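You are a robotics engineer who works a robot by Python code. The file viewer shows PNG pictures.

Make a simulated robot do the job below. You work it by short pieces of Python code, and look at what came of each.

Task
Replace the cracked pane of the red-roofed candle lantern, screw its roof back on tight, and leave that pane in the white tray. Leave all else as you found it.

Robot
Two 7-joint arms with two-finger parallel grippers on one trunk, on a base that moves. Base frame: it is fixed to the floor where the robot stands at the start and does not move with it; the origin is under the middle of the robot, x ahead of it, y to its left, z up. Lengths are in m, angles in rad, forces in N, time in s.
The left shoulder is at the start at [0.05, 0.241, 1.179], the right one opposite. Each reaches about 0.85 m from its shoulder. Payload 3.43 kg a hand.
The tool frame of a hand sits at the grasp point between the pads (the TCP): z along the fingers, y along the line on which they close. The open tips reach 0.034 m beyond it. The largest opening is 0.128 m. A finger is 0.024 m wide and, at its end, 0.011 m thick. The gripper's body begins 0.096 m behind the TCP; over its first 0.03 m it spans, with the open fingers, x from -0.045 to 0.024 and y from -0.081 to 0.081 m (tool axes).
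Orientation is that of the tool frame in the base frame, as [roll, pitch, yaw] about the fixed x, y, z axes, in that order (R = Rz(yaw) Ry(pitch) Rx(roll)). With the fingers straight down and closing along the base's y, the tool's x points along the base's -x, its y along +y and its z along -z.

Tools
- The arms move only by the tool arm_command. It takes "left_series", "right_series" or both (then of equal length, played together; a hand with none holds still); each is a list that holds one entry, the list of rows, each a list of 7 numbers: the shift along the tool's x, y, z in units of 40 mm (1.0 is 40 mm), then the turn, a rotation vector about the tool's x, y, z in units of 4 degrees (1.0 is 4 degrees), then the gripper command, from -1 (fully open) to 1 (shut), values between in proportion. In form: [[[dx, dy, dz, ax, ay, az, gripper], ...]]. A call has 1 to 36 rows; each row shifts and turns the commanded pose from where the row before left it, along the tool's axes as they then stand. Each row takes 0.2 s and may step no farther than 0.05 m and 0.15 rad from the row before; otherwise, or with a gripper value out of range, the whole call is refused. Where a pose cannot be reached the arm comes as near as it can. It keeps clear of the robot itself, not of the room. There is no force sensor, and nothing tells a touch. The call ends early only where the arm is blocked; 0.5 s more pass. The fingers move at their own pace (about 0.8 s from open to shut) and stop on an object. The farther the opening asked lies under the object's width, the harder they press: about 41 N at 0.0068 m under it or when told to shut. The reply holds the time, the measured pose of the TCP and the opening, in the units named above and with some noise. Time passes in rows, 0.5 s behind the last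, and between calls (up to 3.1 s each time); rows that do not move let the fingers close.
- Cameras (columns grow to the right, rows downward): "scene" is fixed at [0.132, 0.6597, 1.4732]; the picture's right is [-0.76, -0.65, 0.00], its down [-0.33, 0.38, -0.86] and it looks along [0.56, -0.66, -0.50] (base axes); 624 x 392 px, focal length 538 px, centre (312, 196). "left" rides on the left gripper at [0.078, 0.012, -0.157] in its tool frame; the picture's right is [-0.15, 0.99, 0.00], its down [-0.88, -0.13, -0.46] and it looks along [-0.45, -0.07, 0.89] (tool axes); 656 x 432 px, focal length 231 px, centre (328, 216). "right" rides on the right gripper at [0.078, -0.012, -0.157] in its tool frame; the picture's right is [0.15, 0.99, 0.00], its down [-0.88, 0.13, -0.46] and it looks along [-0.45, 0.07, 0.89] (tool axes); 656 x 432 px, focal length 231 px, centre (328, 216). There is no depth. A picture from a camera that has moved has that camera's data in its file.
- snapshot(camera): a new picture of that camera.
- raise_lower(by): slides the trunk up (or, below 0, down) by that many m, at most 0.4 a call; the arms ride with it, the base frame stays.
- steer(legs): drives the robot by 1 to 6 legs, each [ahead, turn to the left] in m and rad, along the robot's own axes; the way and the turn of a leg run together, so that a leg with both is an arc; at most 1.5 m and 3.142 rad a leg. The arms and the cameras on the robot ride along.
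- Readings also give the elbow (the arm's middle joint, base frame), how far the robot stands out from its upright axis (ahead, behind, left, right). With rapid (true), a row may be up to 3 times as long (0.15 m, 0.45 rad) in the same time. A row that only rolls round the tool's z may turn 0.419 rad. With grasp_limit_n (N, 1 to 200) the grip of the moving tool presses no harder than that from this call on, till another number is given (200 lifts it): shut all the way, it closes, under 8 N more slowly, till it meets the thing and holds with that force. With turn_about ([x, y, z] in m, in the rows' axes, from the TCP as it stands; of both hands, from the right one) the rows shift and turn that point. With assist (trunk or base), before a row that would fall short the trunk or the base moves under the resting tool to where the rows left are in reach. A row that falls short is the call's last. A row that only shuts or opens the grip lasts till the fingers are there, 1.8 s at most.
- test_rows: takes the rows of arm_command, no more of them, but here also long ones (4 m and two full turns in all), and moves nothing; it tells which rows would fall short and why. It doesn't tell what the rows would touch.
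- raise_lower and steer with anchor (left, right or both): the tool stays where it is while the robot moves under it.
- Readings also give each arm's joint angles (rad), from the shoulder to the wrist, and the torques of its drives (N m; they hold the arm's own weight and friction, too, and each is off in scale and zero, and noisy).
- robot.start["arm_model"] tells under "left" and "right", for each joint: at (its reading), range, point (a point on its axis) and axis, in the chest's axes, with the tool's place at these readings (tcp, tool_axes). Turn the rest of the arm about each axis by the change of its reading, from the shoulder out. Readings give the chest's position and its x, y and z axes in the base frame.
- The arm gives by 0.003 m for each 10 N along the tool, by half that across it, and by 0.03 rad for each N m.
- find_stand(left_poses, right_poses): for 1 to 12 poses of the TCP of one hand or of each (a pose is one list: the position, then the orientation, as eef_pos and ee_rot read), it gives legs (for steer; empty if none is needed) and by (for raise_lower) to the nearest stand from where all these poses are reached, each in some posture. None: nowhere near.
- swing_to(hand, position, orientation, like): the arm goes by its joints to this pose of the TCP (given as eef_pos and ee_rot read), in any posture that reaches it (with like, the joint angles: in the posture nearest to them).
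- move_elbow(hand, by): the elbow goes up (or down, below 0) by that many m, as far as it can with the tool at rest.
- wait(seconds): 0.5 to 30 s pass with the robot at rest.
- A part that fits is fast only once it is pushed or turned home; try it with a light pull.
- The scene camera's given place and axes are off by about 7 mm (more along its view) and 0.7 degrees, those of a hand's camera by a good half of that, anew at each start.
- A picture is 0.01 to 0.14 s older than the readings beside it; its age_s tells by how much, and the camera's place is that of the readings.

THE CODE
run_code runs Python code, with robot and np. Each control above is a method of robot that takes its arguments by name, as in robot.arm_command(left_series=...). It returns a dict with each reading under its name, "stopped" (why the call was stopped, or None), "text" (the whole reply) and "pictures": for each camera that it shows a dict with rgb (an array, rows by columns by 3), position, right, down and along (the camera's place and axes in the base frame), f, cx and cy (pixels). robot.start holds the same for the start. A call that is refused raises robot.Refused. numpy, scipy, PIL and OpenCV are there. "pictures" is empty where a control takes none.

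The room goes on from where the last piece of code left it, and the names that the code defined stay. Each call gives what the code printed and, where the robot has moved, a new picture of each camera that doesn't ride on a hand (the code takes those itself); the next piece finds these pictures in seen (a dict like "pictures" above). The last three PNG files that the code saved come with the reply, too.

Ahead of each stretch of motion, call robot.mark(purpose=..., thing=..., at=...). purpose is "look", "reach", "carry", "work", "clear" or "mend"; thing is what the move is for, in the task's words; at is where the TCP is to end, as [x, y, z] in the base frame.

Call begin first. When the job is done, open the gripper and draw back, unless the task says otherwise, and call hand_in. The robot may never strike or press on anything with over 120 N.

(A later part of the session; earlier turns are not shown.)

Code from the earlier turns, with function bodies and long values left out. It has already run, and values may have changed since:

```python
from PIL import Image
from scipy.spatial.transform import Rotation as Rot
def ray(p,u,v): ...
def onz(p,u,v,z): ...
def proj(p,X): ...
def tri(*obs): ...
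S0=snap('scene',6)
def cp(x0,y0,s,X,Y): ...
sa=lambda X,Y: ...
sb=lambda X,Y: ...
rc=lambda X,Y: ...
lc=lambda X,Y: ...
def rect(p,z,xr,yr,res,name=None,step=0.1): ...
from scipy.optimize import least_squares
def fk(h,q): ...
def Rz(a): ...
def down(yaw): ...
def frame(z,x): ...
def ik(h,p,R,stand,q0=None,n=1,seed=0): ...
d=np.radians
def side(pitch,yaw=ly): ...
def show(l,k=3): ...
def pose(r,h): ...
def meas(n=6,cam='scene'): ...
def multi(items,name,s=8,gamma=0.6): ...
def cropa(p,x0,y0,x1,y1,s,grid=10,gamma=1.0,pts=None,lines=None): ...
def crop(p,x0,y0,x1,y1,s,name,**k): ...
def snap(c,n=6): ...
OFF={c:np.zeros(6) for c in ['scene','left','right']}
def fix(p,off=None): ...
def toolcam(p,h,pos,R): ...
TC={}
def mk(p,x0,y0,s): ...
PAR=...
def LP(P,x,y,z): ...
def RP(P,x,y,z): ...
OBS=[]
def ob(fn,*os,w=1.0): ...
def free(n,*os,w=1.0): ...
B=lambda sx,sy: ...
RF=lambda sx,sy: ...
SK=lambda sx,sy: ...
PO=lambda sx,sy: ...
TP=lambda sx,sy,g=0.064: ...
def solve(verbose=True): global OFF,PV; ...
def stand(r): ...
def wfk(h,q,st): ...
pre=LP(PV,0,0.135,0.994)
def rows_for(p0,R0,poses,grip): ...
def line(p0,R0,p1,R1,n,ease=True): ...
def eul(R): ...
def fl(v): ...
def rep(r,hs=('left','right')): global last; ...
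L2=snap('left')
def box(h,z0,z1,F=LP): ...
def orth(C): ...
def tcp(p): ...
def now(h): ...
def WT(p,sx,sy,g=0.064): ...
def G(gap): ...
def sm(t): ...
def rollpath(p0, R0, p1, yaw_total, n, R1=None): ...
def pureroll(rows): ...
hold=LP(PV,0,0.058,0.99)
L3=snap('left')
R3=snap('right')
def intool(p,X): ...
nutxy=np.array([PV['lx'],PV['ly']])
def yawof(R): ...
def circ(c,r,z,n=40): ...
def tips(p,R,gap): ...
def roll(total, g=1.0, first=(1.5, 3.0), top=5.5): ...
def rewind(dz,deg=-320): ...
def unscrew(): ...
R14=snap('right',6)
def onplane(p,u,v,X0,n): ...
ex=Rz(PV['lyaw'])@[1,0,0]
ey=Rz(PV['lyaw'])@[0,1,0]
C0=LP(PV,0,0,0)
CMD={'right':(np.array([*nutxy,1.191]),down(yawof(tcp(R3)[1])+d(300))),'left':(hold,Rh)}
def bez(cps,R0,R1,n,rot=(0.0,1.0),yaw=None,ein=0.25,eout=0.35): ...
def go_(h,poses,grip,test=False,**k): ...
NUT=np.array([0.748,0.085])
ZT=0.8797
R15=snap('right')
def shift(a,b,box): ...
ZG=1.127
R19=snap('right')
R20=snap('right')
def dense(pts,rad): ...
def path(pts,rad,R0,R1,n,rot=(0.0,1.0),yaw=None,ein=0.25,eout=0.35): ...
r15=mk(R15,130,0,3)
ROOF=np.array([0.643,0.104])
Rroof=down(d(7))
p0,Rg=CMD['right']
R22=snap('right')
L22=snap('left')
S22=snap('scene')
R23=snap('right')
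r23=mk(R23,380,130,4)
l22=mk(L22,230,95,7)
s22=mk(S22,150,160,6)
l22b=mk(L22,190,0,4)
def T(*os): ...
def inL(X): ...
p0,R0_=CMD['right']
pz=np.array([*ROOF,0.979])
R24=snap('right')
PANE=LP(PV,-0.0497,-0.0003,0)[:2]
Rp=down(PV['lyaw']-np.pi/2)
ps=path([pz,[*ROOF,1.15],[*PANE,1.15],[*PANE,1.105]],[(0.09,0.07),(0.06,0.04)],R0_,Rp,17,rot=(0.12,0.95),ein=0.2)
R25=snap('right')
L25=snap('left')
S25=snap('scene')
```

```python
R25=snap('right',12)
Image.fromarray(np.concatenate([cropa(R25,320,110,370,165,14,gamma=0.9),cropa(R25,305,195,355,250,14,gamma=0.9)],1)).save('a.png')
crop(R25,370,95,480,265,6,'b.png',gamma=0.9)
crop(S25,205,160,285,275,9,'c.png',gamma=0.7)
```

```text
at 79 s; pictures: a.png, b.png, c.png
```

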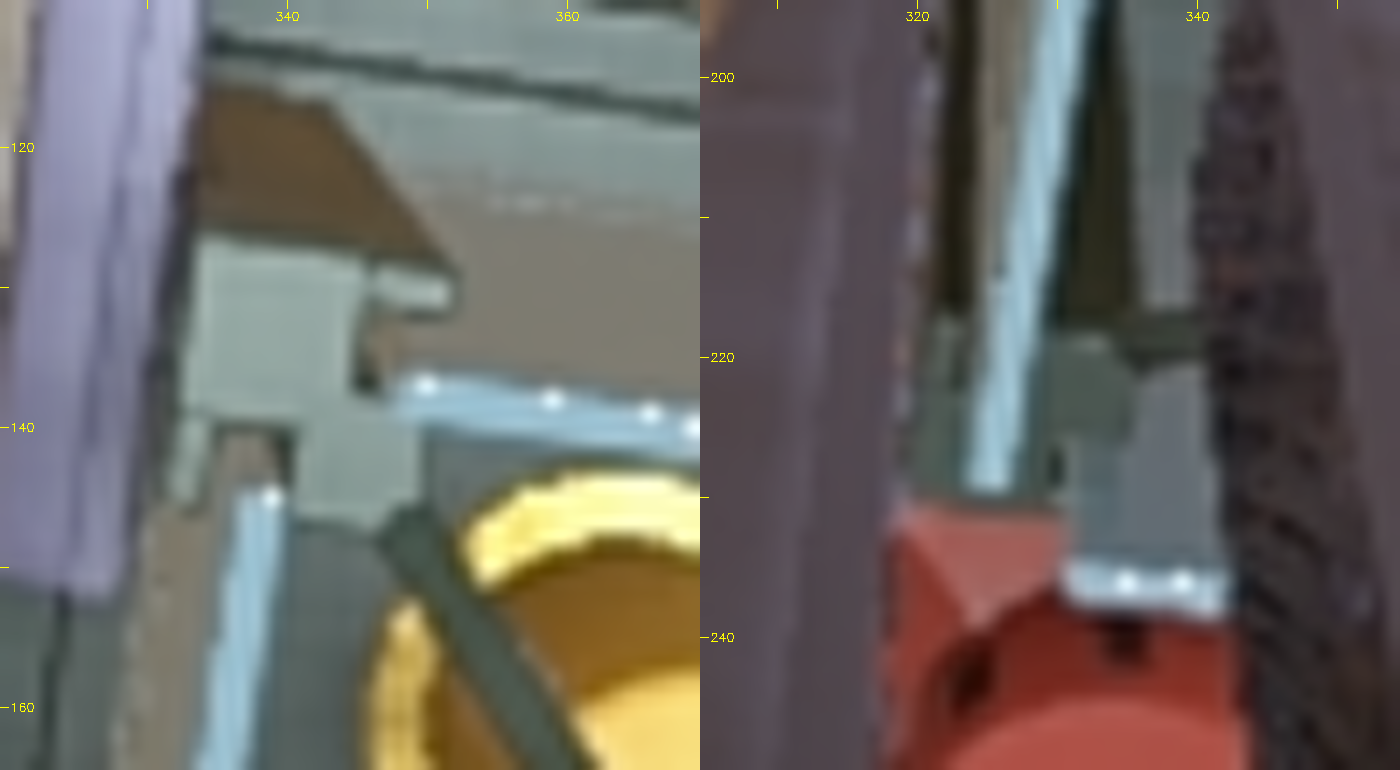

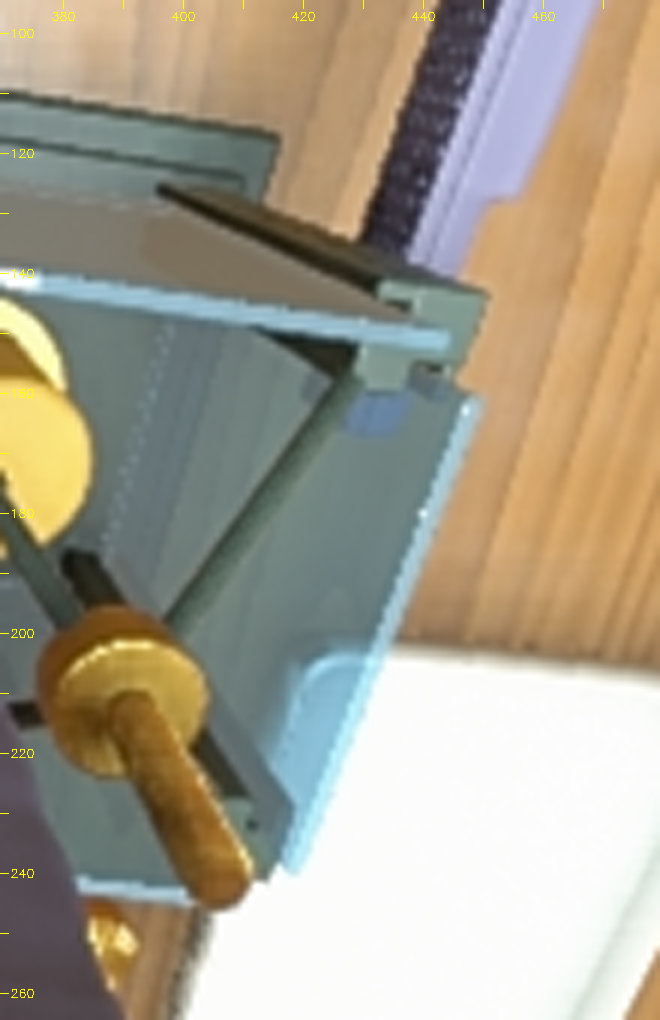

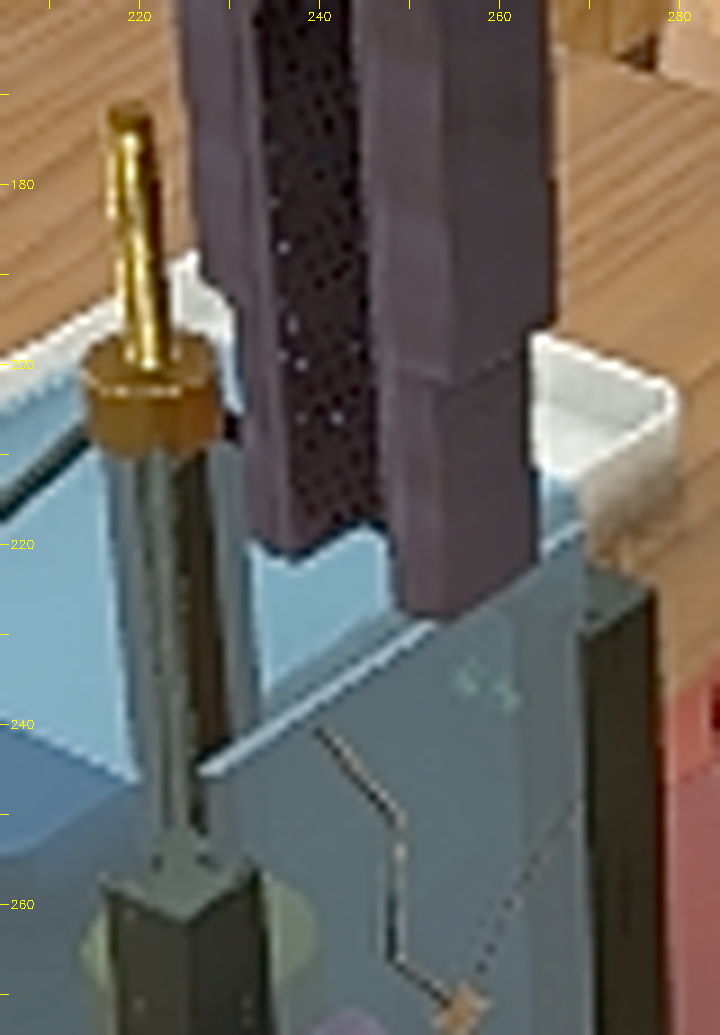

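```python
print('lantern shift in scene',shift(S0,S25,(215,338,260,360)),shift(S0,S25,(262,296,296,322)))
from scipy.sparse import lil_matrix
def fix(p,off=None,po=None):
    if p.get('fixed'): return p
    o=(OFF if off is None else off)[p['cam']]
    C=orth(np.stack([p['right'],p['down'],p['along']],1)); pos=p['position']
    e=p.get('po') if po is None else po
    if e is not None:
        t=pos+C@[0,0,0.175]; dR=Rot.from_rotvec(e[3:]).as_matrix(); pos=t+e[:3]+dR@(pos-t); C=dR@C
    q=dict(p); q['position']=pos+C@o[:3]; C=C@Rot.from_rotvec(o[3:]).as_matrix()
    q['right'],q['down'],q['along']=C.T; q['fixed']=True
    return q
def tcpf(p):
    a,R=tcp(p); e=p.get('po')
    if e is None: return a,R
    return a+e[:3],Rot.from_rotvec(e[3:]).as_matrix()@R
POSEPRIOR={}
def setcmd(p,pos,R):
    a,Ra=tcp(p); POSEPRIOR[id(p)]=np.r_[(np.array(pos)-a)*0.6,Rot.from_matrix(R@Ra.T).as_rotvec()*0.2]
def solve(verbose=True):
    global OFF,PV,C0,ex,ey
    names=list(PAR); pics=[]
    for fn,(p,u,v),w in OBS:
        if 'rgb' in p and p['cam']!='scene' and not any(p is q for q in pics): pics.append(p)
    N=len(names)
    x0=np.r_[[PAR[n][0] for n in names],np.zeros(18),np.ravel([POSEPRIOR.get(id(p),np.zeros(6)) for p in pics])]
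    sd=np.r_[[PAR[n][1] for n in names],[.005,.005,.008,.01,.01,.01],[.003,.003,.004,.006,.006,.006]*2,([.001]*3+[.002]*3)*len(pics)]
    xs=np.r_[[PV.get(n,PAR[n][0]) for n in names],OFF['scene'],OFF['left'],OFF['right'],np.ravel([p.get('po',np.zeros(6)) for p in pics])]
    def un(x): return dict(zip(names,x)),dict(scene=x[N:N+6],left=x[N+6:N+12],right=x[N+12:N+18]),{id(p):x[N+18+6*i:N+24+6*i] for i,p in enumerate(pics)}
    def f(x):
        P,off,po=un(x); P['_po']=po; cache={}; res=[]
        for fn,(p,u,v),w in OBS:
            if id(p) not in cache: cache[id(p)]=fix(p,off,po.get(id(p)))
            res.append((proj(cache[id(p)],fn(P))-[u,v])*w/0.4)
        return np.r_[np.ravel(res),(x-x0)/sd]
    s=least_squares(f,xs,x_scale=np.minimum(sd,0.01),loss='soft_l1',f_scale=2,max_nfev=14)
    PV,OFF,po=un(s.x); e=np.sqrt(np.diag(np.linalg.inv(s.jac.T@s.jac)))
    for p in pics: p['po']=po[id(p)]
    if verbose:
        print(' '.join('%s=%.4f(%.1f)'%(n,PV[n],e[i]*1000) for i,n in enumerate(names))); print(OFF)
        nm={id(v):k for k,v in globals().items() if isinstance(v,dict) and k[0] in 'LRS' and 'rgb' in v}
        for p in pics: print('  ',nm.get(id(p)),np.round(p['po']*1000,1))
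        rr=s.fun[:2*len(OBS)].reshape(-1,2)*0.4; print('rms',np.sqrt((rr**2).mean()))
        for i,o in enumerate(OBS):
            if np.abs(rr[i]).max()>0.9: print('  big',i,nm.get(id(o[1][0])),np.round(o[1][1:],1),rr[i])
PAR.update(qz=(1.0355,1),gz=(1.052,1),dx=(0,.0007),dy=(0,.0007),dyaw=(0,.005),gi=(.047,1),go=(.0525,1),ge=(.0445,1),gl=(.0385,1),kz=(1.13,1),hz=(1.085,1),
           cxl=(-.0497,1),cxr=(-.0497,1),cyl=(.043,1),cyr=(-.043,1))
def QP(P,x,y,z): return Rz(P['lyaw']+P['dyaw'])@[x,y,0]+[P['lx']+P['dx'],P['ly']+P['dy'],z]
PT=lambda sx,sy:(lambda P:QP(P,sx*P['ph'],sy*P['ph'],P['qz']))
r25a=mk(R25,320,110,14); r25b=mk(R25,305-50,195,14); r25c=mk(R25,370,95,6); s25=mk(S25,205,160,9); r19=mk(R19,220-230,80,4)
ob(PT(-1,1),l22(1201,373),s25(184,921),r25a(197,232)); ob(PT(1,1),l22(42,541),s22(118,447),r25c(489,292))
ob(PT(-1,-1),r23(557,444),s25(657,593),r25b(904,503))
ob(lambda P:QP(P,-P['gl'],P['ph'],P['qz']),l22(1012,404),r25a(456,272),s25(107,886))
ob(lambda P:QP(P,P['gl'],P['ph'],P['qz']),l22(215,517),r25c(380,279))
ob(lambda P:QP(P,-P['ph'],P['gl'],P['qz']),l22(1151,329),r25a(166,502),s25(258,873),w=.7)
ob(lambda P:QP(P,-P['ph'],-P['gl'],P['qz']),r23(679,464),r25b(925,314),s25(583,637),w=.7)
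ob(lambda P:QP(P,-P['gl'],-P['ph'],P['qz']),r23(494,547),w=.7)
ob(lambda P:QP(P,-P['gi'],P['ge'],P['qz']),r25a(294,425)); ob(lambda P:QP(P,-P['go'],P['ge'],P['qz']),r25a(214,419))
ob(lambda P:QP(P,-P['gi'],-P['ge'],P['qz']),r23(607,514))
ob(lambda P:QP(P,-P['gi'],P['gl'],P['qz']),r25a(290,516)); ob(lambda P:QP(P,-P['gi'],-P['gl'],P['qz']),r23(646,519))
ob(lambda P:QP(P,-P['ge'],P['gi'],P['qz']),r25a(351,394)); ob(lambda P:QP(P,-P['ge'],-P['gi'],P['qz']),r23(570,526))
ob(lambda P:QP(P,P['cxl'],P['cyl'],P['gz']),l22(1104,166),r25a(260,488),s25(205,772))
ob(lambda P:QP(P,P['cxr'],P['cyr'],P['gz']),l22(961,77),r25b(988,493),r23(748,587),s25(581,526))
ob(lambda P:QP(P,0,0,P['kz']),r25c(221,878),s25(129,112),r19(1363,540),w=.6)
ob(lambda P:QP(P,0,0,P['hz']),r25c(132,708),s25(151,362),w=.6)
BQ=lambda sx,sy:(lambda P:QP(P,sx*P['bh'],sy*P['bh'],P['bz']))
ob(BQ(1,1),r25c(280,135),w=.6); ob(BQ(-1,-1),r23(119,74),r19(1208,70),r15(1184,87),w=.6); ob(BQ(-1,1),r23(613,172),r19(1561,124),w=.6); ob(BQ(1,-1),r15(921,616),w=.5)
ob(lambda P:QP(P,-P['gl'],P['ph'],P['pz']),l22b(758,1166),r25a(327,100),w=.6); ob(lambda P:QP(P,P['gl'],P['ph'],P['pz']),l22b(440,1198),w=.6)
ob(lambda P:QP(P,-P['ph'],-P['ph'],P['pz']),r23(176,153),w=.6)
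RQ=lambda sx,sy:(lambda P:QP(P,sx*P['rh'],sy*P['rh'],P['rz']))
ob(RQ(-1,-1),r19(1125,119)); ob(RQ(-1,1),r19(1668,201))
for nme,q in [('s1',r15(488,109)),('s3',r15(479,489)),('s2',r15(1,51))]:
    ob(lambda P,n=nme:np.array([P[n+'_x'],P[n+'_y'],P[n+'_z']]),q,w=.7)
l25=mk(L25,230,0,5)
ob(lambda P:QP(P,0,0,P['hz']),(L22,)+l25(391,372)[1:],w=.4)
setcmd(R25,[*PANE,1.105],Rp); setcmd(R23,[*ROOF,0.9792],Rroof); setcmd(R19,[*nutxy,ZG],Rg); setcmd(R15,[*NUT,0.932],down(d(10))); setcmd(R3,[0.6548,0.2499,1.185],tcp(R3)[1])
setcmd(L22,hold,tcp(L22)[1]); setcmd(L3,hold,tcp(L3)[1]); setcmd(L2,pre,tcp(L2)[1])
import time; t0=time.time(); solve(); print(time.time()-t0)
print('R25 tcp',tcpf(R25)[0],'cmd',CMD['right'][0])
a,R=tcpf(R25)
for k in 'lr': print('pane corner in tool',R.T@(QP(PV,PV['cx'+k],PV['cy'+k],PV['gz'])-a))
for sy in (1,-1): print('groove in tool',R.T@(QP(PV,-(PV['gi']+PV['go'])/2,sy*PV['ge'],PV['qz'])-a))
```

```text
lantern shift in scene (array([-0.21, -0.24]), 0.949) (array([-0.38,  0.02]), 0.856)
lx=0.6551(0.4) ly=0.2498(0.4) lyaw=0.0829(3.3) bh=0.0693(0.2) bz=0.8869(0.8) rh=0.0615(0.2) rz=1.0579(0.5) sz=1.0276(0.5) ph=0.0554(0.2) pz=0.9018(0.7) nz=1.1313(0.7) cz=1.1093(0.6) tx=0.0114(0.2) tz=0.0338(0.5) rx=-0.0001(0.2) ry=0.0001(0.3) ryaw=0.0028(3.3) crack_x=0.6031(0.9) crack_y=0.2387(0.7) crack_z=0.9761(1.0) s1_x=0.6461(0.6) s1_y=0.0222(0.7) s1_z=0.8857(1.1) s2_x=0.6700(0.8) s2_y=-0.0857(1.2) s2_z=0.8850(1.3) s3_x=0.7335(0.9) s3_y=0.0412(0.8) s3_z=0.8852(1.4) g1_x=0.6891(1.1) g1_y=0.0187(1.1) g1_z=1.0378(1.3) g2_x=0.7065(1.5) g2_y=-0.0649(1.8) g2_z=1.0401(2.0) qz=1.0352(0.5) gz=1.0528(0.5) dx=0.0002(0.4) dy=0.0000(0.4) dyaw=0.0014(3.1) gi=0.0469(0.2) go=0.0527(0.4) ge=0.0438(0.2) gl=0.0383(0.2) kz=1.1286(0.8) hz=1.0857(0.7) cxl=-0.0499(0.3) cxr=-0.0500(0.2) cyl=0.0430(0.3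) cyr=-0.0431(0.3)
{'scene': array([-0.0045, -0.0015, -0.0007, -0.004 ,  0.0014, -0.008 ]), 'left': array([-0.0006, -0.0047,  0.0027, -0.004 ,  0.0076, -0.0051]), 'right': array([-0.0023, -0.0008,  0.0013, -0.0009, -0.0005,  0.0065])}
   R0 [ 0.1 -0.1  0.1 -0.  -0.2 -0.1]
   L0 [-0.  0. -0.  0.  0.  0.]
   R1 [ 0.1 -0.  -0.   0.  -0.1  0. ]
   L1 [-0.  -0.   0.  -0.1  0.  -0. ]
   L2 [-0.1  0.  -0.   0.   0.1 -0. ]
   L3 [ 0.3 -0.   0.2  0.   0.   0. ]
   R3 [ 0.2  0.1 -0.1  0.  -0.1 -0. ]
   L22 [ 0.2  0.2 -0.2  0.   0.   0. ]
   R25 [ 0.3  0.  -0.  -0.  -0.  -0.1]
   R23 [-0.7  0.3 -0.1 -0.1 -0.2  0.2]
   R19 [-0.1 -0.4 -0.  -0.2  0.   0.1]
   R15 [-0.2  0.1  0.1  0.1  0.1 -0. ]
rms 0.44469082897293893
  big 24 S0 [163.7 237.8] [-0.1028  0.947 ]
  big 56 None [256.3 174.5] [0.9598 1.195 ]
  big 57 None [250.5 199.5] [ 1.7683 -0.3695]
  big 58 None [256.5 199.2] [0.7071 1.1673]
  big 59 None [257.6 222.2] [ 1.8121 -0.3511]
  big 60 None [405.5 194.7] [-0.9234  0.681 ]
  big 62 None [398.9 217.6] [-1.467  0.527]
  big 70 L2 [284.6 268.6] [-0.0338  1.339 ]
  big 71 L2 [396.9 255.8] [0.2145 1.3663]
  big 87 None [297.2 180.2] [0.4593 0.9225]
  big 89 None [362.5 212. ] [-0.7309  0.9291]
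  big 96 R23 [518.8 240.5] [1.1492 0.1418]
  big 132 R19 [291.5  97. ] [-1.073   0.0187]
  big 133 R15 [524.2  28.5] [ 1.3906 -0.3797]
  big 134 R23 [532.8 172.5] [-0.901  -0.2121]
  big 139 L22 [299.5 299. ] [0.0936 1.3069]
  big 141 R19 [270.8 109.2] [-1.2619 -0.7386]
  big 142 R19 [406.5 129.8] [-1.7408 -0.8542]
4.493682622909546
R25 tcp [0.6047 0.2453 1.1042] cmd [0.6049 0.2457 1.105 ]
pane corner in tool [0.0434 0.0008 0.0513]
pane corner in tool [-0.0428  0.0007  0.0515]
groove in tool [0.0442 0.0008 0.0689]
groove in tool [-0.0434  0.0009  0.0691]
at 79 s; pictures: none, as the robot has not moved
```

```python
PAR['tg']=(0,.001)
def wrap(fn):
    def g(P):
        X=fn(P).copy(); X[1]+=np.sign(X[1])*P['tg']; return X
    return g
OBS=[((wrap(fn),o,w) if 'rgb' not in o[0] else (fn,o,w)) for fn,o,w in OBS]
r25=mk(R25,230,60,5)
for (sx,sy),q in [((1,-1),(461,616)),((1,1),(571,636))]:
    ob(wrap(TP(sx,sy,0.009)),(TC['right'],)+r25(*q)[1:],w=.7)
import inspect
_ls=least_squares
def least_squares(f,x,**k):
    if k.get('loss')=='soft_l1':
        sc=k['x_scale']; s=_ls(lambda y:f(x+y*sc),np.zeros(len(x)),max_nfev=30,diff_step=None)
        s=_ls(lambda y:f(x+y*sc),s.x,loss='soft_l1',f_scale=2,max_nfev=15)
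        s.x=x+s.x*sc; s.jac=s.jac/sc; return s
    return _ls(f,x,**k)
solve()
print('R25 tcp',tcpf(R25)[0],'cmd',CMD['right'][0])
a,R=tcpf(R25)
for k in 'lr': print('pane corner in tool',R.T@(QP(PV,PV['cx'+k],PV['cy'+k],PV['gz'])-a))
for sy in (1,-1): print('groove in tool',R.T@(QP(PV,-(PV['gi']+PV['go'])/2,sy*PV['ge'],PV['qz'])-a))
```

```text
lx=0.6547(0.4) ly=0.2496(0.4) lyaw=0.0848(3.2) bh=0.0693(0.2) bz=0.8877(0.7) rh=0.0615(0.2) rz=1.0583(0.5) sz=1.0281(0.5) ph=0.0555(0.2) pz=0.9019(0.6) nz=1.1317(0.7) cz=1.1097(0.7) tx=0.0113(0.1) tz=0.0340(0.5) rx=-0.0001(0.2) ry=0.0002(0.3) ryaw=-0.0006(3.3) crack_x=0.6031(0.9) crack_y=0.2384(0.7) crack_z=0.9763(1.0) s1_x=0.6456(0.6) s1_y=0.0225(0.7) s1_z=0.8877(1.1) s2_x=0.6694(0.8) s2_y=-0.0848(1.1) s2_z=0.8874(1.3) s3_x=0.7330(0.9) s3_y=0.0414(0.8) s3_z=0.8867(1.4) g1_x=0.6883(1.0) g1_y=0.0195(1.1) g1_z=1.0395(1.3) g2_x=0.7054(1.5) g2_y=-0.0635(1.8) g2_z=1.0421(1.9) qz=1.0346(0.5) gz=1.0521(0.6) dx=0.0006(0.4) dy=-0.0001(0.4) dyaw=-0.0003(3.1) gi=0.0470(0.2) go=0.0527(0.4) ge=0.0439(0.2) gl=0.0385(0.2) kz=1.1281(0.9) hz=1.0852(0.7) cxl=-0.0499(0.3) cxr=-0.0501(0.2) cyl=0.0431(0.3) cyr=-0.0433(0.3) tg=0.0008(0.2)
{'scene': array([-0.0026,  0.0006, -0.0024, -0.0009, -0.0005, -0.0089]), 'left': array([ 0.0008, -0.005 ,  0.0026, -0.0046,  0.0049, -0.0061]), 'right': array([-0.0021, -0.0002,  0.0016, -0.0014, -0.0022,  0.0057])}
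   R0 [ 0.4  0.1  0.4 -0.1 -0.8  0.2]
   L0 [-0.  -0.3 -0.2 -0.4  0.1  0.2]
   R1 [-0.8  0.1 -0.3  0.3  1.2 -0.1]
   L1 [-0.3 -0.3 -0.3 -0.8  0.8  1.2]
   L2 [0.1 0.4 0.5 0.8 1.4 0. ]
   L3 [ 1.1 -0.2  0.6 -0.1 -1.2 -0.2]
   R3 [ 0.1 -0.5 -0.6 -0.3  0.1 -0.1]
   L22 [ 1.1  0.8 -0.8  1.4  0.   0.2]
   R25 [ 0.3  0.8 -0.6  0.3 -0.1 -1.7]
   R23 [-1.2  1.1 -1.8 -0.3  1.1 -0.9]
   R19 [-0.9 -1.9 -0.2 -0.8  0.  -0.1]
   R15 [-1.4  0.3  1.4  0.7  1.8 -0.5]
rms 0.2766976909947982
  big 70 L2 [284.6 268.6] [-0.0573  0.9961]
  big 71 L2 [396.9 255.8] [0.1006 1.1197]
R25 tcp [0.6047 0.246  1.1037] cmd [0.6049 0.2457 1.105 ]
pane corner in tool [0.0425 0.0006 0.0515]
pane corner in tool [-0.0439  0.0006  0.0517]
groove in tool [0.0433 0.0007 0.069 ]
groove in tool [-0.0445  0.0009  0.0692]
at 79 s; pictures: none, as the robot has not moved
```

```python
p0,Rp=CMD['right']
pg=p0+Rp@[-0.0006,0.0007,0.0376]; PANE=pg[:2].copy()
r=go_('right',line(p0,Rp,pg,Rp,5),G(0.016))
R26=snap('right');L26=snap('left')
r=go_('right',[(pg,Rp)],1.0,grasp_limit_n=20)
R27=snap('right');L27=snap('left')
Image.fromarray(np.concatenate([cropa(p,290,110,390,270,6,gamma=0.8) for p in (R26,R27)],1)).save('a.png')
Image.fromarray(np.concatenate([cropa(p,330,70,420,170,8,gamma=0.7) for p in (L26,L27)],1)).save('b.png')
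```

```text
rows 5 max step 0.009 m 0.000 rad
t 80.6 stopped None chest z 1.2186
  right [0.6052, 0.2451, 1.0681] [3.14, 0.005, 1.65] gap 0.016 
    q [2.124, 0.021, -1.901, 1.595, -1.0, 1.293, 0.126] tau [12.66, 3.13, 5.22, -3.13, -0.05, -0.17, -0.09]
    cmd [0.6057 0.2452 1.0674]
rows 1 max step 0.000 m 0.000 rad
t 81.5 stopped None chest z 1.2186
  right [0.6049, 0.2451, 1.0683] [3.14, 0.003, 1.65] gap 0.0025 
    q [2.126, 0.021, -1.901, 1.595, -1.0, 1.293, 0.127] tau [12.61, 2.53, 4.95, -2.65, -0.1, -0.09, -0.21]
    cmd [0.6057 0.2452 1.0674]
at 82 s; pictures: scene, a.png, b.png
```

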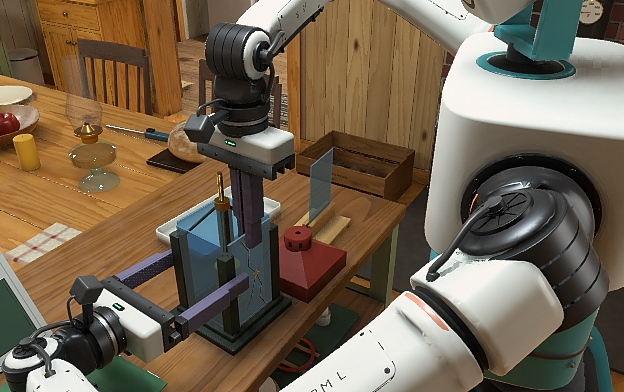

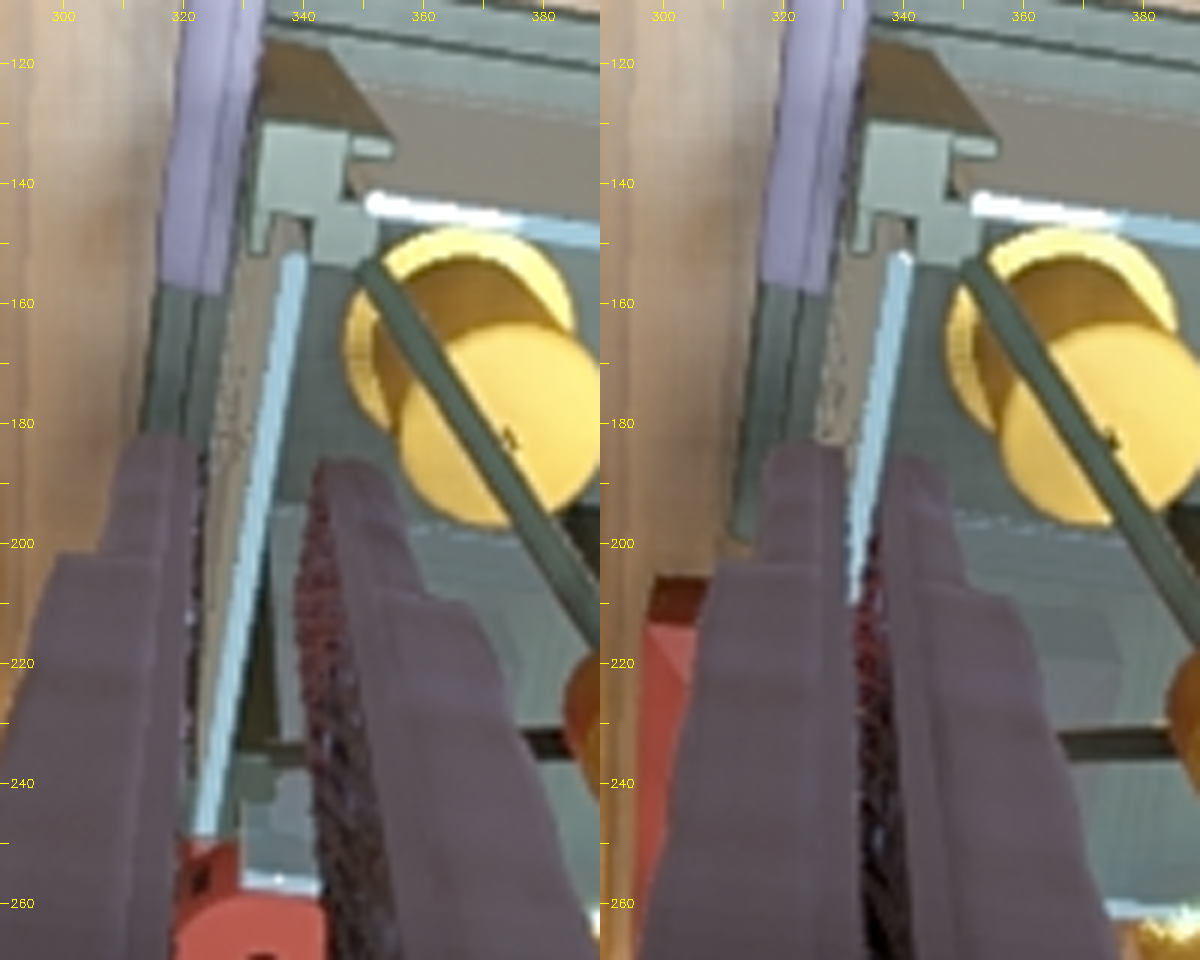

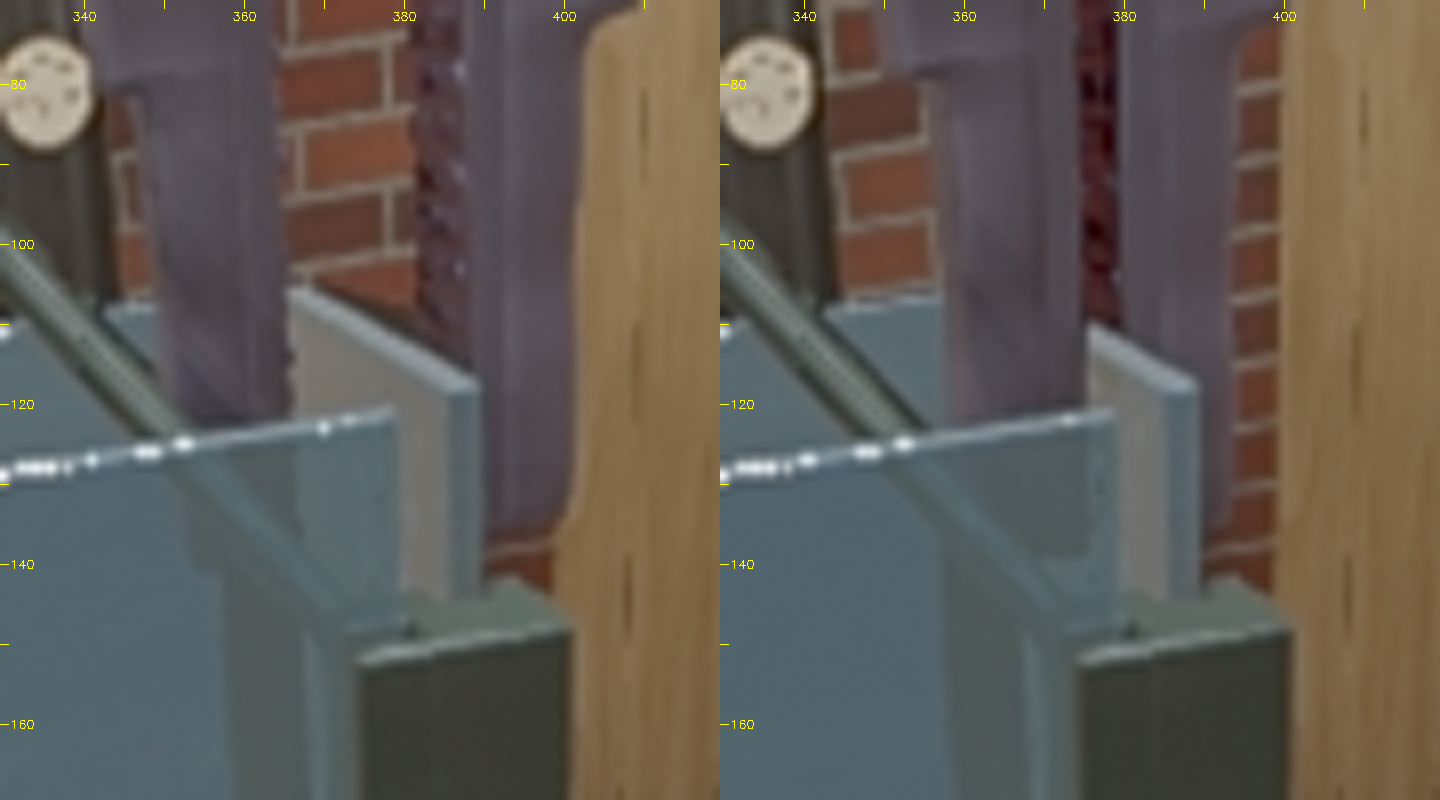

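```python
robot.mark(purpose='work',thing='cracked pane',at=fl(pg+[0,0,0.138]))
r=go_('right',path([pg,pg+[0,0,0.138]],[],Rp,Rp,12,ein=0.4,eout=0.25),1.0)
R28=snap('right',10);L28=snap('left',10);S28=snap('scene',10)
Image.fromarray(np.concatenate([cropa(R28,290,100,390,230,7,gamma=0.8),cropa(L28,330,50,430,180,7,gamma=0.7)],1)).save('a.png')
crop(S28,205,100,295,275,6,'c.png',gamma=0.7)
```

```text
rows 12 max step 0.016 m 0.000 rad
t 84.4 stopped None chest z 1.2199
  right [0.6054, 0.2461, 1.2047] [3.14, 0.003, 1.65] gap 0.0025 
    q [2.302, 0.017, -1.761, 1.363, -0.824, 1.585, 0.007] tau [11.39, 4.19, 4.67, -4.03, -0.14, -0.17, -0.15]
    cmd [0.6057 0.2452 1.2054]
at 84 s; pictures: scene, a.png, c.png
```

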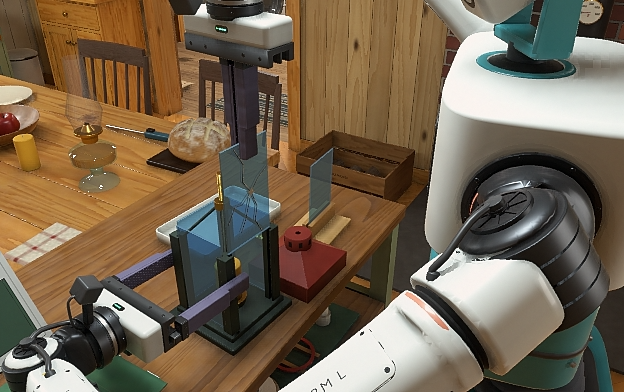

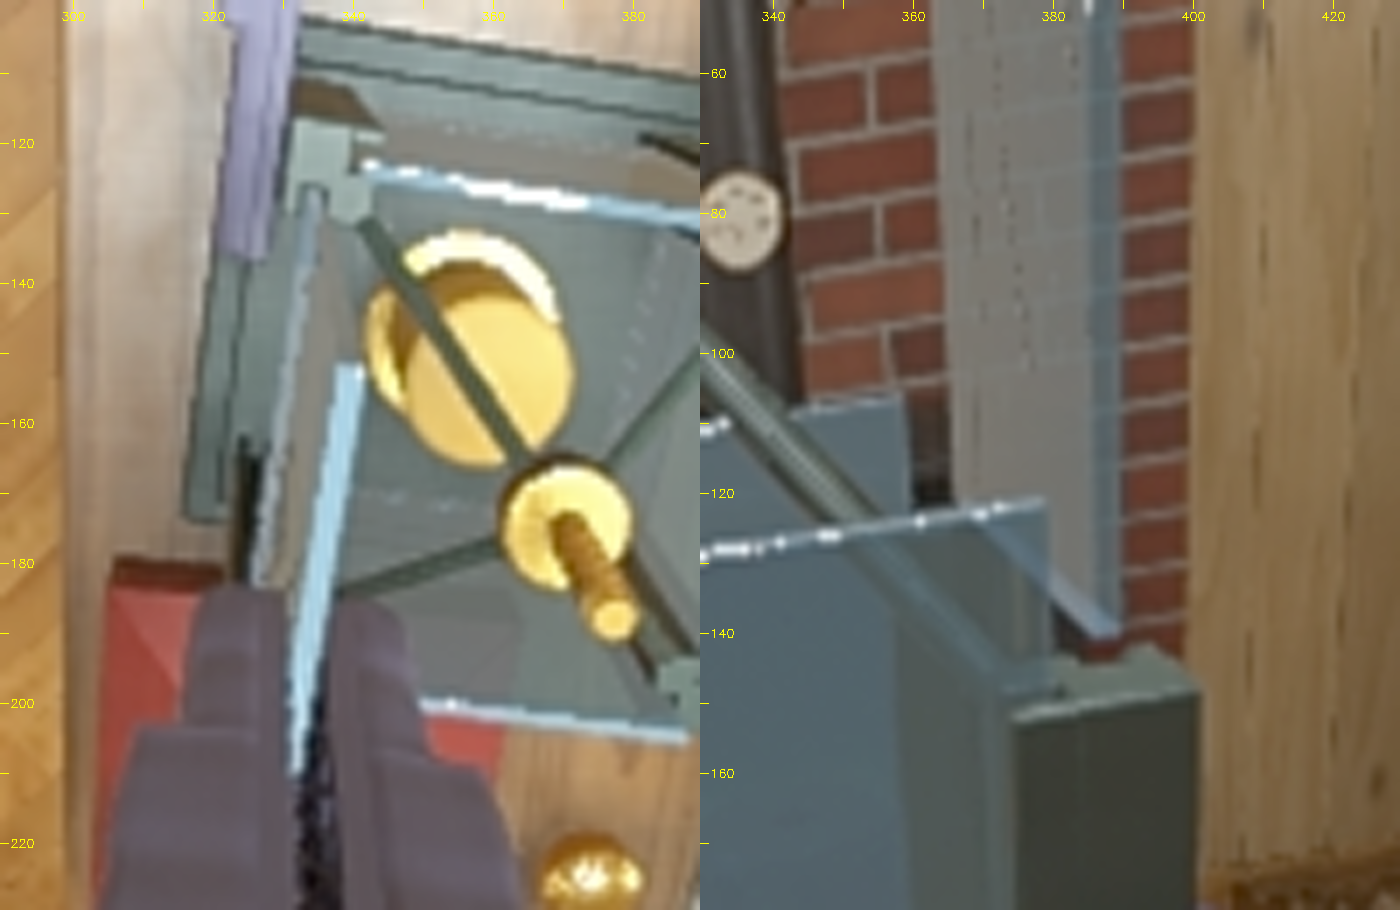

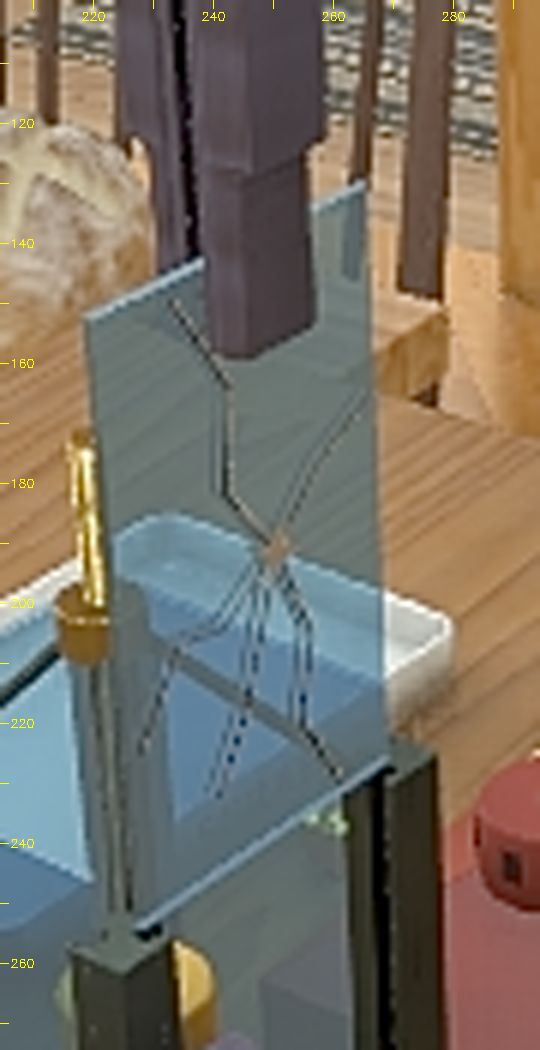

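```python
PANE_REF=CMD['right']
# tray rim from the close views
for nme,f_,qs in [('R15',r15,[(232,720),(232,790),(420,668),(800,737),(905,790),(880,840)]),]:
    for q in qs: print(nme,q,onz(fix(R15),*f_(*q)[1:],0.901))
TRAY=np.array([0.8535,0.100]); TY=d(4.8); ZF=0.8825
def TRp(x,y,z): return Rz(TY)@[x,y,0]+[*TRAY,z]
rim=[[TRp(a*0.070,b*0.110,0.901) for a,b in [(-1,-1),(-1,1),(1,1),(1,-1),(-1,-1)]]]
crop(R15,190,190,450,300,4,'a.png',lines=rim); crop(R14,100,0,280,180,4,'b.png',lines=rim); crop(S22,150,175,290,250,7,'c.png',lines=rim)
def boxpts(x0,x1,y0,y1,z0,z1,s=0.012):
    g=[np.linspace(a,b,max(2,int(np.ceil((b-a)/s))+1)) for a,b in ((x0,x1),(y0,y1),(z0,z1))]
    return np.stack(np.meshgrid(*g),-1).reshape(-1,3)
def handpts(gap):
    P_=[boxpts(-.045,.024,-.081,.081,-.14,-.096,0.02),boxpts(-.045,.045,-.045,.045,-.28,-.14,0.03),boxpts(.05,.10,-.035,.012,-.19,-.145,0.02)]
    for s in (-1,1):
        for t,z0,z1 in ((.011,.004,.036),(.018,-.08,.004),(.027,-.096,-.08)):
            a,b=sorted((s*gap/2,s*(gap/2+t))); P_.append(boxpts(-.012,.012,a,b,z0,z1,0.006))
    return np.concatenate(P_)
def OB(c,yaw,hx,hy,z0,z1): return (np.array([c[0],c[1],(z0+z1)/2]),Rz(yaw),np.array([hx,hy,(z1-z0)/2]))
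OBST={'table':OB((0.8,0.3),d(10),.26,.5,0.8,ZT),'lantern':OB(nutxy,PV['lyaw'],.056,.056,ZT,1.053),'hub':OB(nutxy,0,.022,.022,1.05,1.086),'stud':OB(nutxy,0,.004,.004,1.05,1.131),
      'spare':OB((0.697,-0.022),d(11.6),.002,.044,ZT,1.041),'roof':OB(ROOF,d(7),.062,.062,ZT,.93),'chim':OB(ROOF,0,.023,.023,ZT,.962),'nut':OB(NUT,0,.016,.016,ZT,.91),
      'rim-y':OB(TRp(0,-.108,0),TY,.07,.002,ZT,.901),'rim+y':OB(TRp(0,.108,0),TY,.07,.002,ZT,.901),'rim-x':OB(TRp(-.068,0,0),TY,.002,.11,ZT,.901),'rim+x':OB(TRp(.068,0,0),TY,.002,.11,ZT,.901),
      'lefthand':OB(LP(PV,0,.27,0),PV['lyaw'],.085,.12,0.94,1.11)}
def clear(poses,pts,skip=(),start=None):
    best={}
    full=[]
    prev=start
    for i,(p,R) in enumerate(poses):
        if prev is not None: full.append((i,)+line(*prev,p,R,2,False)[0])
        full.append((i,p,R)); prev=(p,R)
    for i,p,R in full:
        W=pts@R.T+p
        for k,(c,Rb,h) in OBST.items():
            if k in skip: continue
            q=np.abs((W-c)@Rb)-h; dist=(np.linalg.norm(np.maximum(q,0),axis=1)+np.minimum(q.max(1),0)).min()
            if k not in best or dist<best[k][0]: best[k]=(dist,i)
    print({k:(round(float(v[0]),3),v[1]) for k,v in best.items() if v[0]<0.05})
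th=d(48)
Rt=frame(Rz(TY)@[0,np.cos(th),-np.sin(th)],Rz(TY)@[1,0,0])
piv=TRp(0,0.084,ZF+0.001); pT=piv-Rt[:,2]*0.165
p0,Rp=CMD['right']
ps=path([p0,p0+[0,0,0.04],[0.625,0.10,1.245],[pT[0]-0.03,pT[1],1.20],pT+[0,0,0.06],pT+[0,0,0.012]],[(0.02,0.04),(0.07,0.09),(0.1,0.07),(0.04,0.03)],Rp,Rt,28,rot=(0.22,0.85),ein=0.18,eout=0.3)
panepts=boxpts(-.043,.043,-.0015,.0015,.0145,.165,0.008)
clear(ps[2:],panepts); clear(ps,handpts(0.003))
go_('right',ps,1.0,test=True)
```

```text
R15 (232, 720) [ 0.8269 -0.0154  0.901 ]
R15 (232, 790) [ 0.856  -0.0131  0.901 ]
R15 (420, 668) [0.7893 0.0385 0.901 ]
R15 (800, 737) [0.7763 0.1618 0.901 ]
R15 (905, 790) [0.7851 0.2054 0.901 ]
R15 (880, 840) [0.8077 0.2082 0.901 ]
{'table': (0.015, 25), 'lantern': (0.018, 0), 'hub': (0.021, 3), 'stud': (0.041, 3), 'rim+y': (0.021, 24), 'rim-x': (0.023, 24), 'rim+x': (0.023, 24)}
{}
rows 28 max step 0.024 m 0.120 rad
every row is in reach
at 84 s; pictures: scene, a.png, b.png, c.png
```

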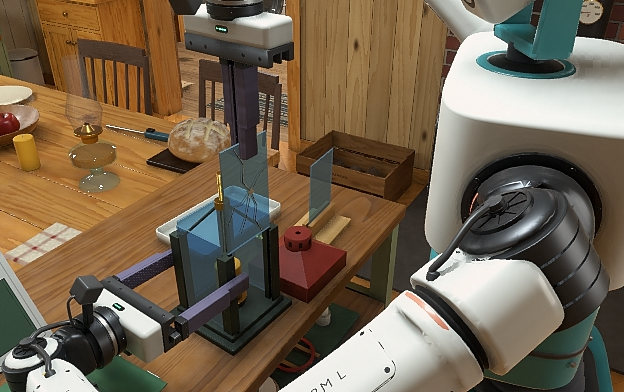

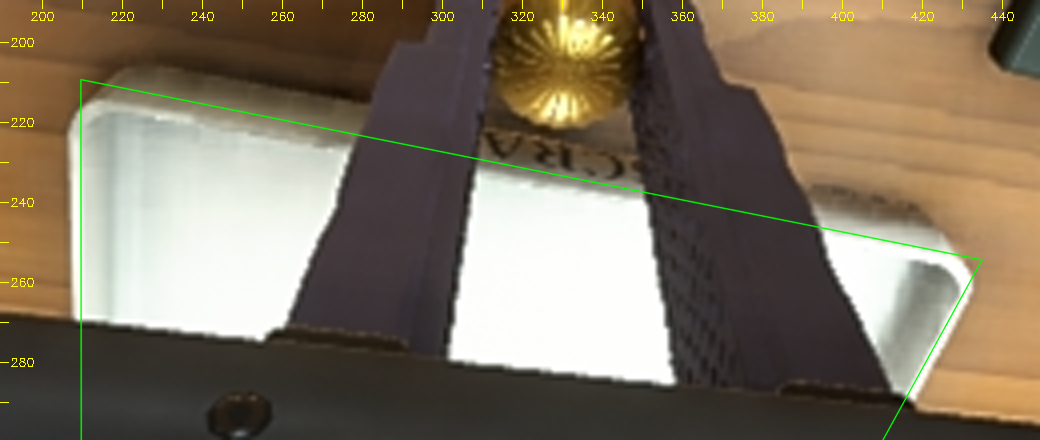

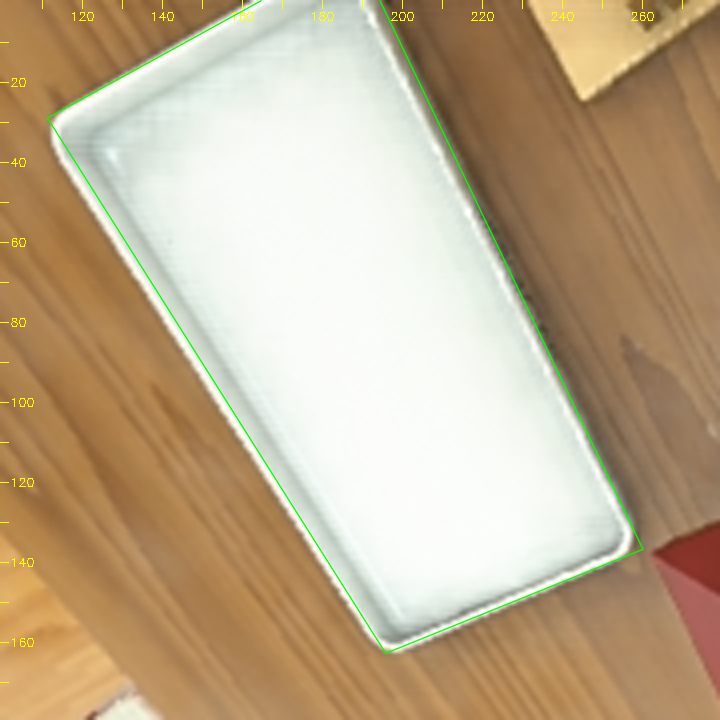

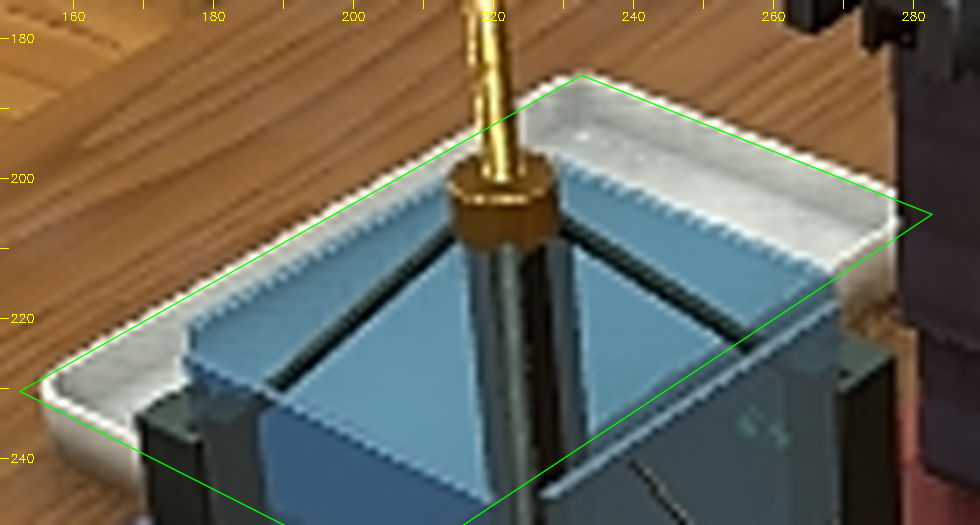

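```python
ps=path([p0,p0+[0,0,0.04],[0.625,0.10,1.245],[pT[0]-0.03,pT[1],1.20],pT+[0,0,0.06],pT+[0,0,0.012]],[(0.02,0.04),(0.07,0.09),(0.1,0.07),(0.04,0.03)],Rp,Rt,24,rot=(0.22,0.85),ein=0.18,eout=0.3)
clear(ps[2:],panepts)
robot.mark(purpose='carry',thing='cracked pane',at=fl(pT))
r=go_('right',ps,1.0)
R29=snap('right');L29=snap('left');S29=snap('scene')
def paneline(p,R): return [[p+R@np.array([x,0,z]) for x,z in [(-.043,.0145),(-.043,.165),(.043,.165),(.043,.0145),(-.043,.0145)]]]
pl_=paneline(*CMD['right'])
crop(R29,180,40,480,300,4,'a.png',gamma=1.2,lines=pl_); crop(L29,130,90,290,280,5,'b.png',lines=pl_); crop(S29,140,110,300,260,6,'c.png',lines=pl_)
```

```text
{'table': (0.015, 21), 'lantern': (0.023, 0), 'hub': (0.021, 2), 'stud': (0.041, 2), 'rim+y': (0.021, 21), 'rim-x': (0.023, 20), 'rim+x': (0.023, 20)}
rows 24 max step 0.028 m 0.140 rad
t 89.6 stopped None chest z 1.2199
  right [0.8569, 0.0734, 1.0198] [-2.413, -0.003, 0.089] gap 0.0025 
    q [1.843, 0.927, -2.049, 1.515, -0.747, 0.857, 0.506] tau [14.25, -1.55, 7.17, -1.34, 0.38, -0.69, -0.16]
    cmd [0.8557 0.0737 1.0181]
at 90 s; pictures: scene, a.png, b.png, c.png
```

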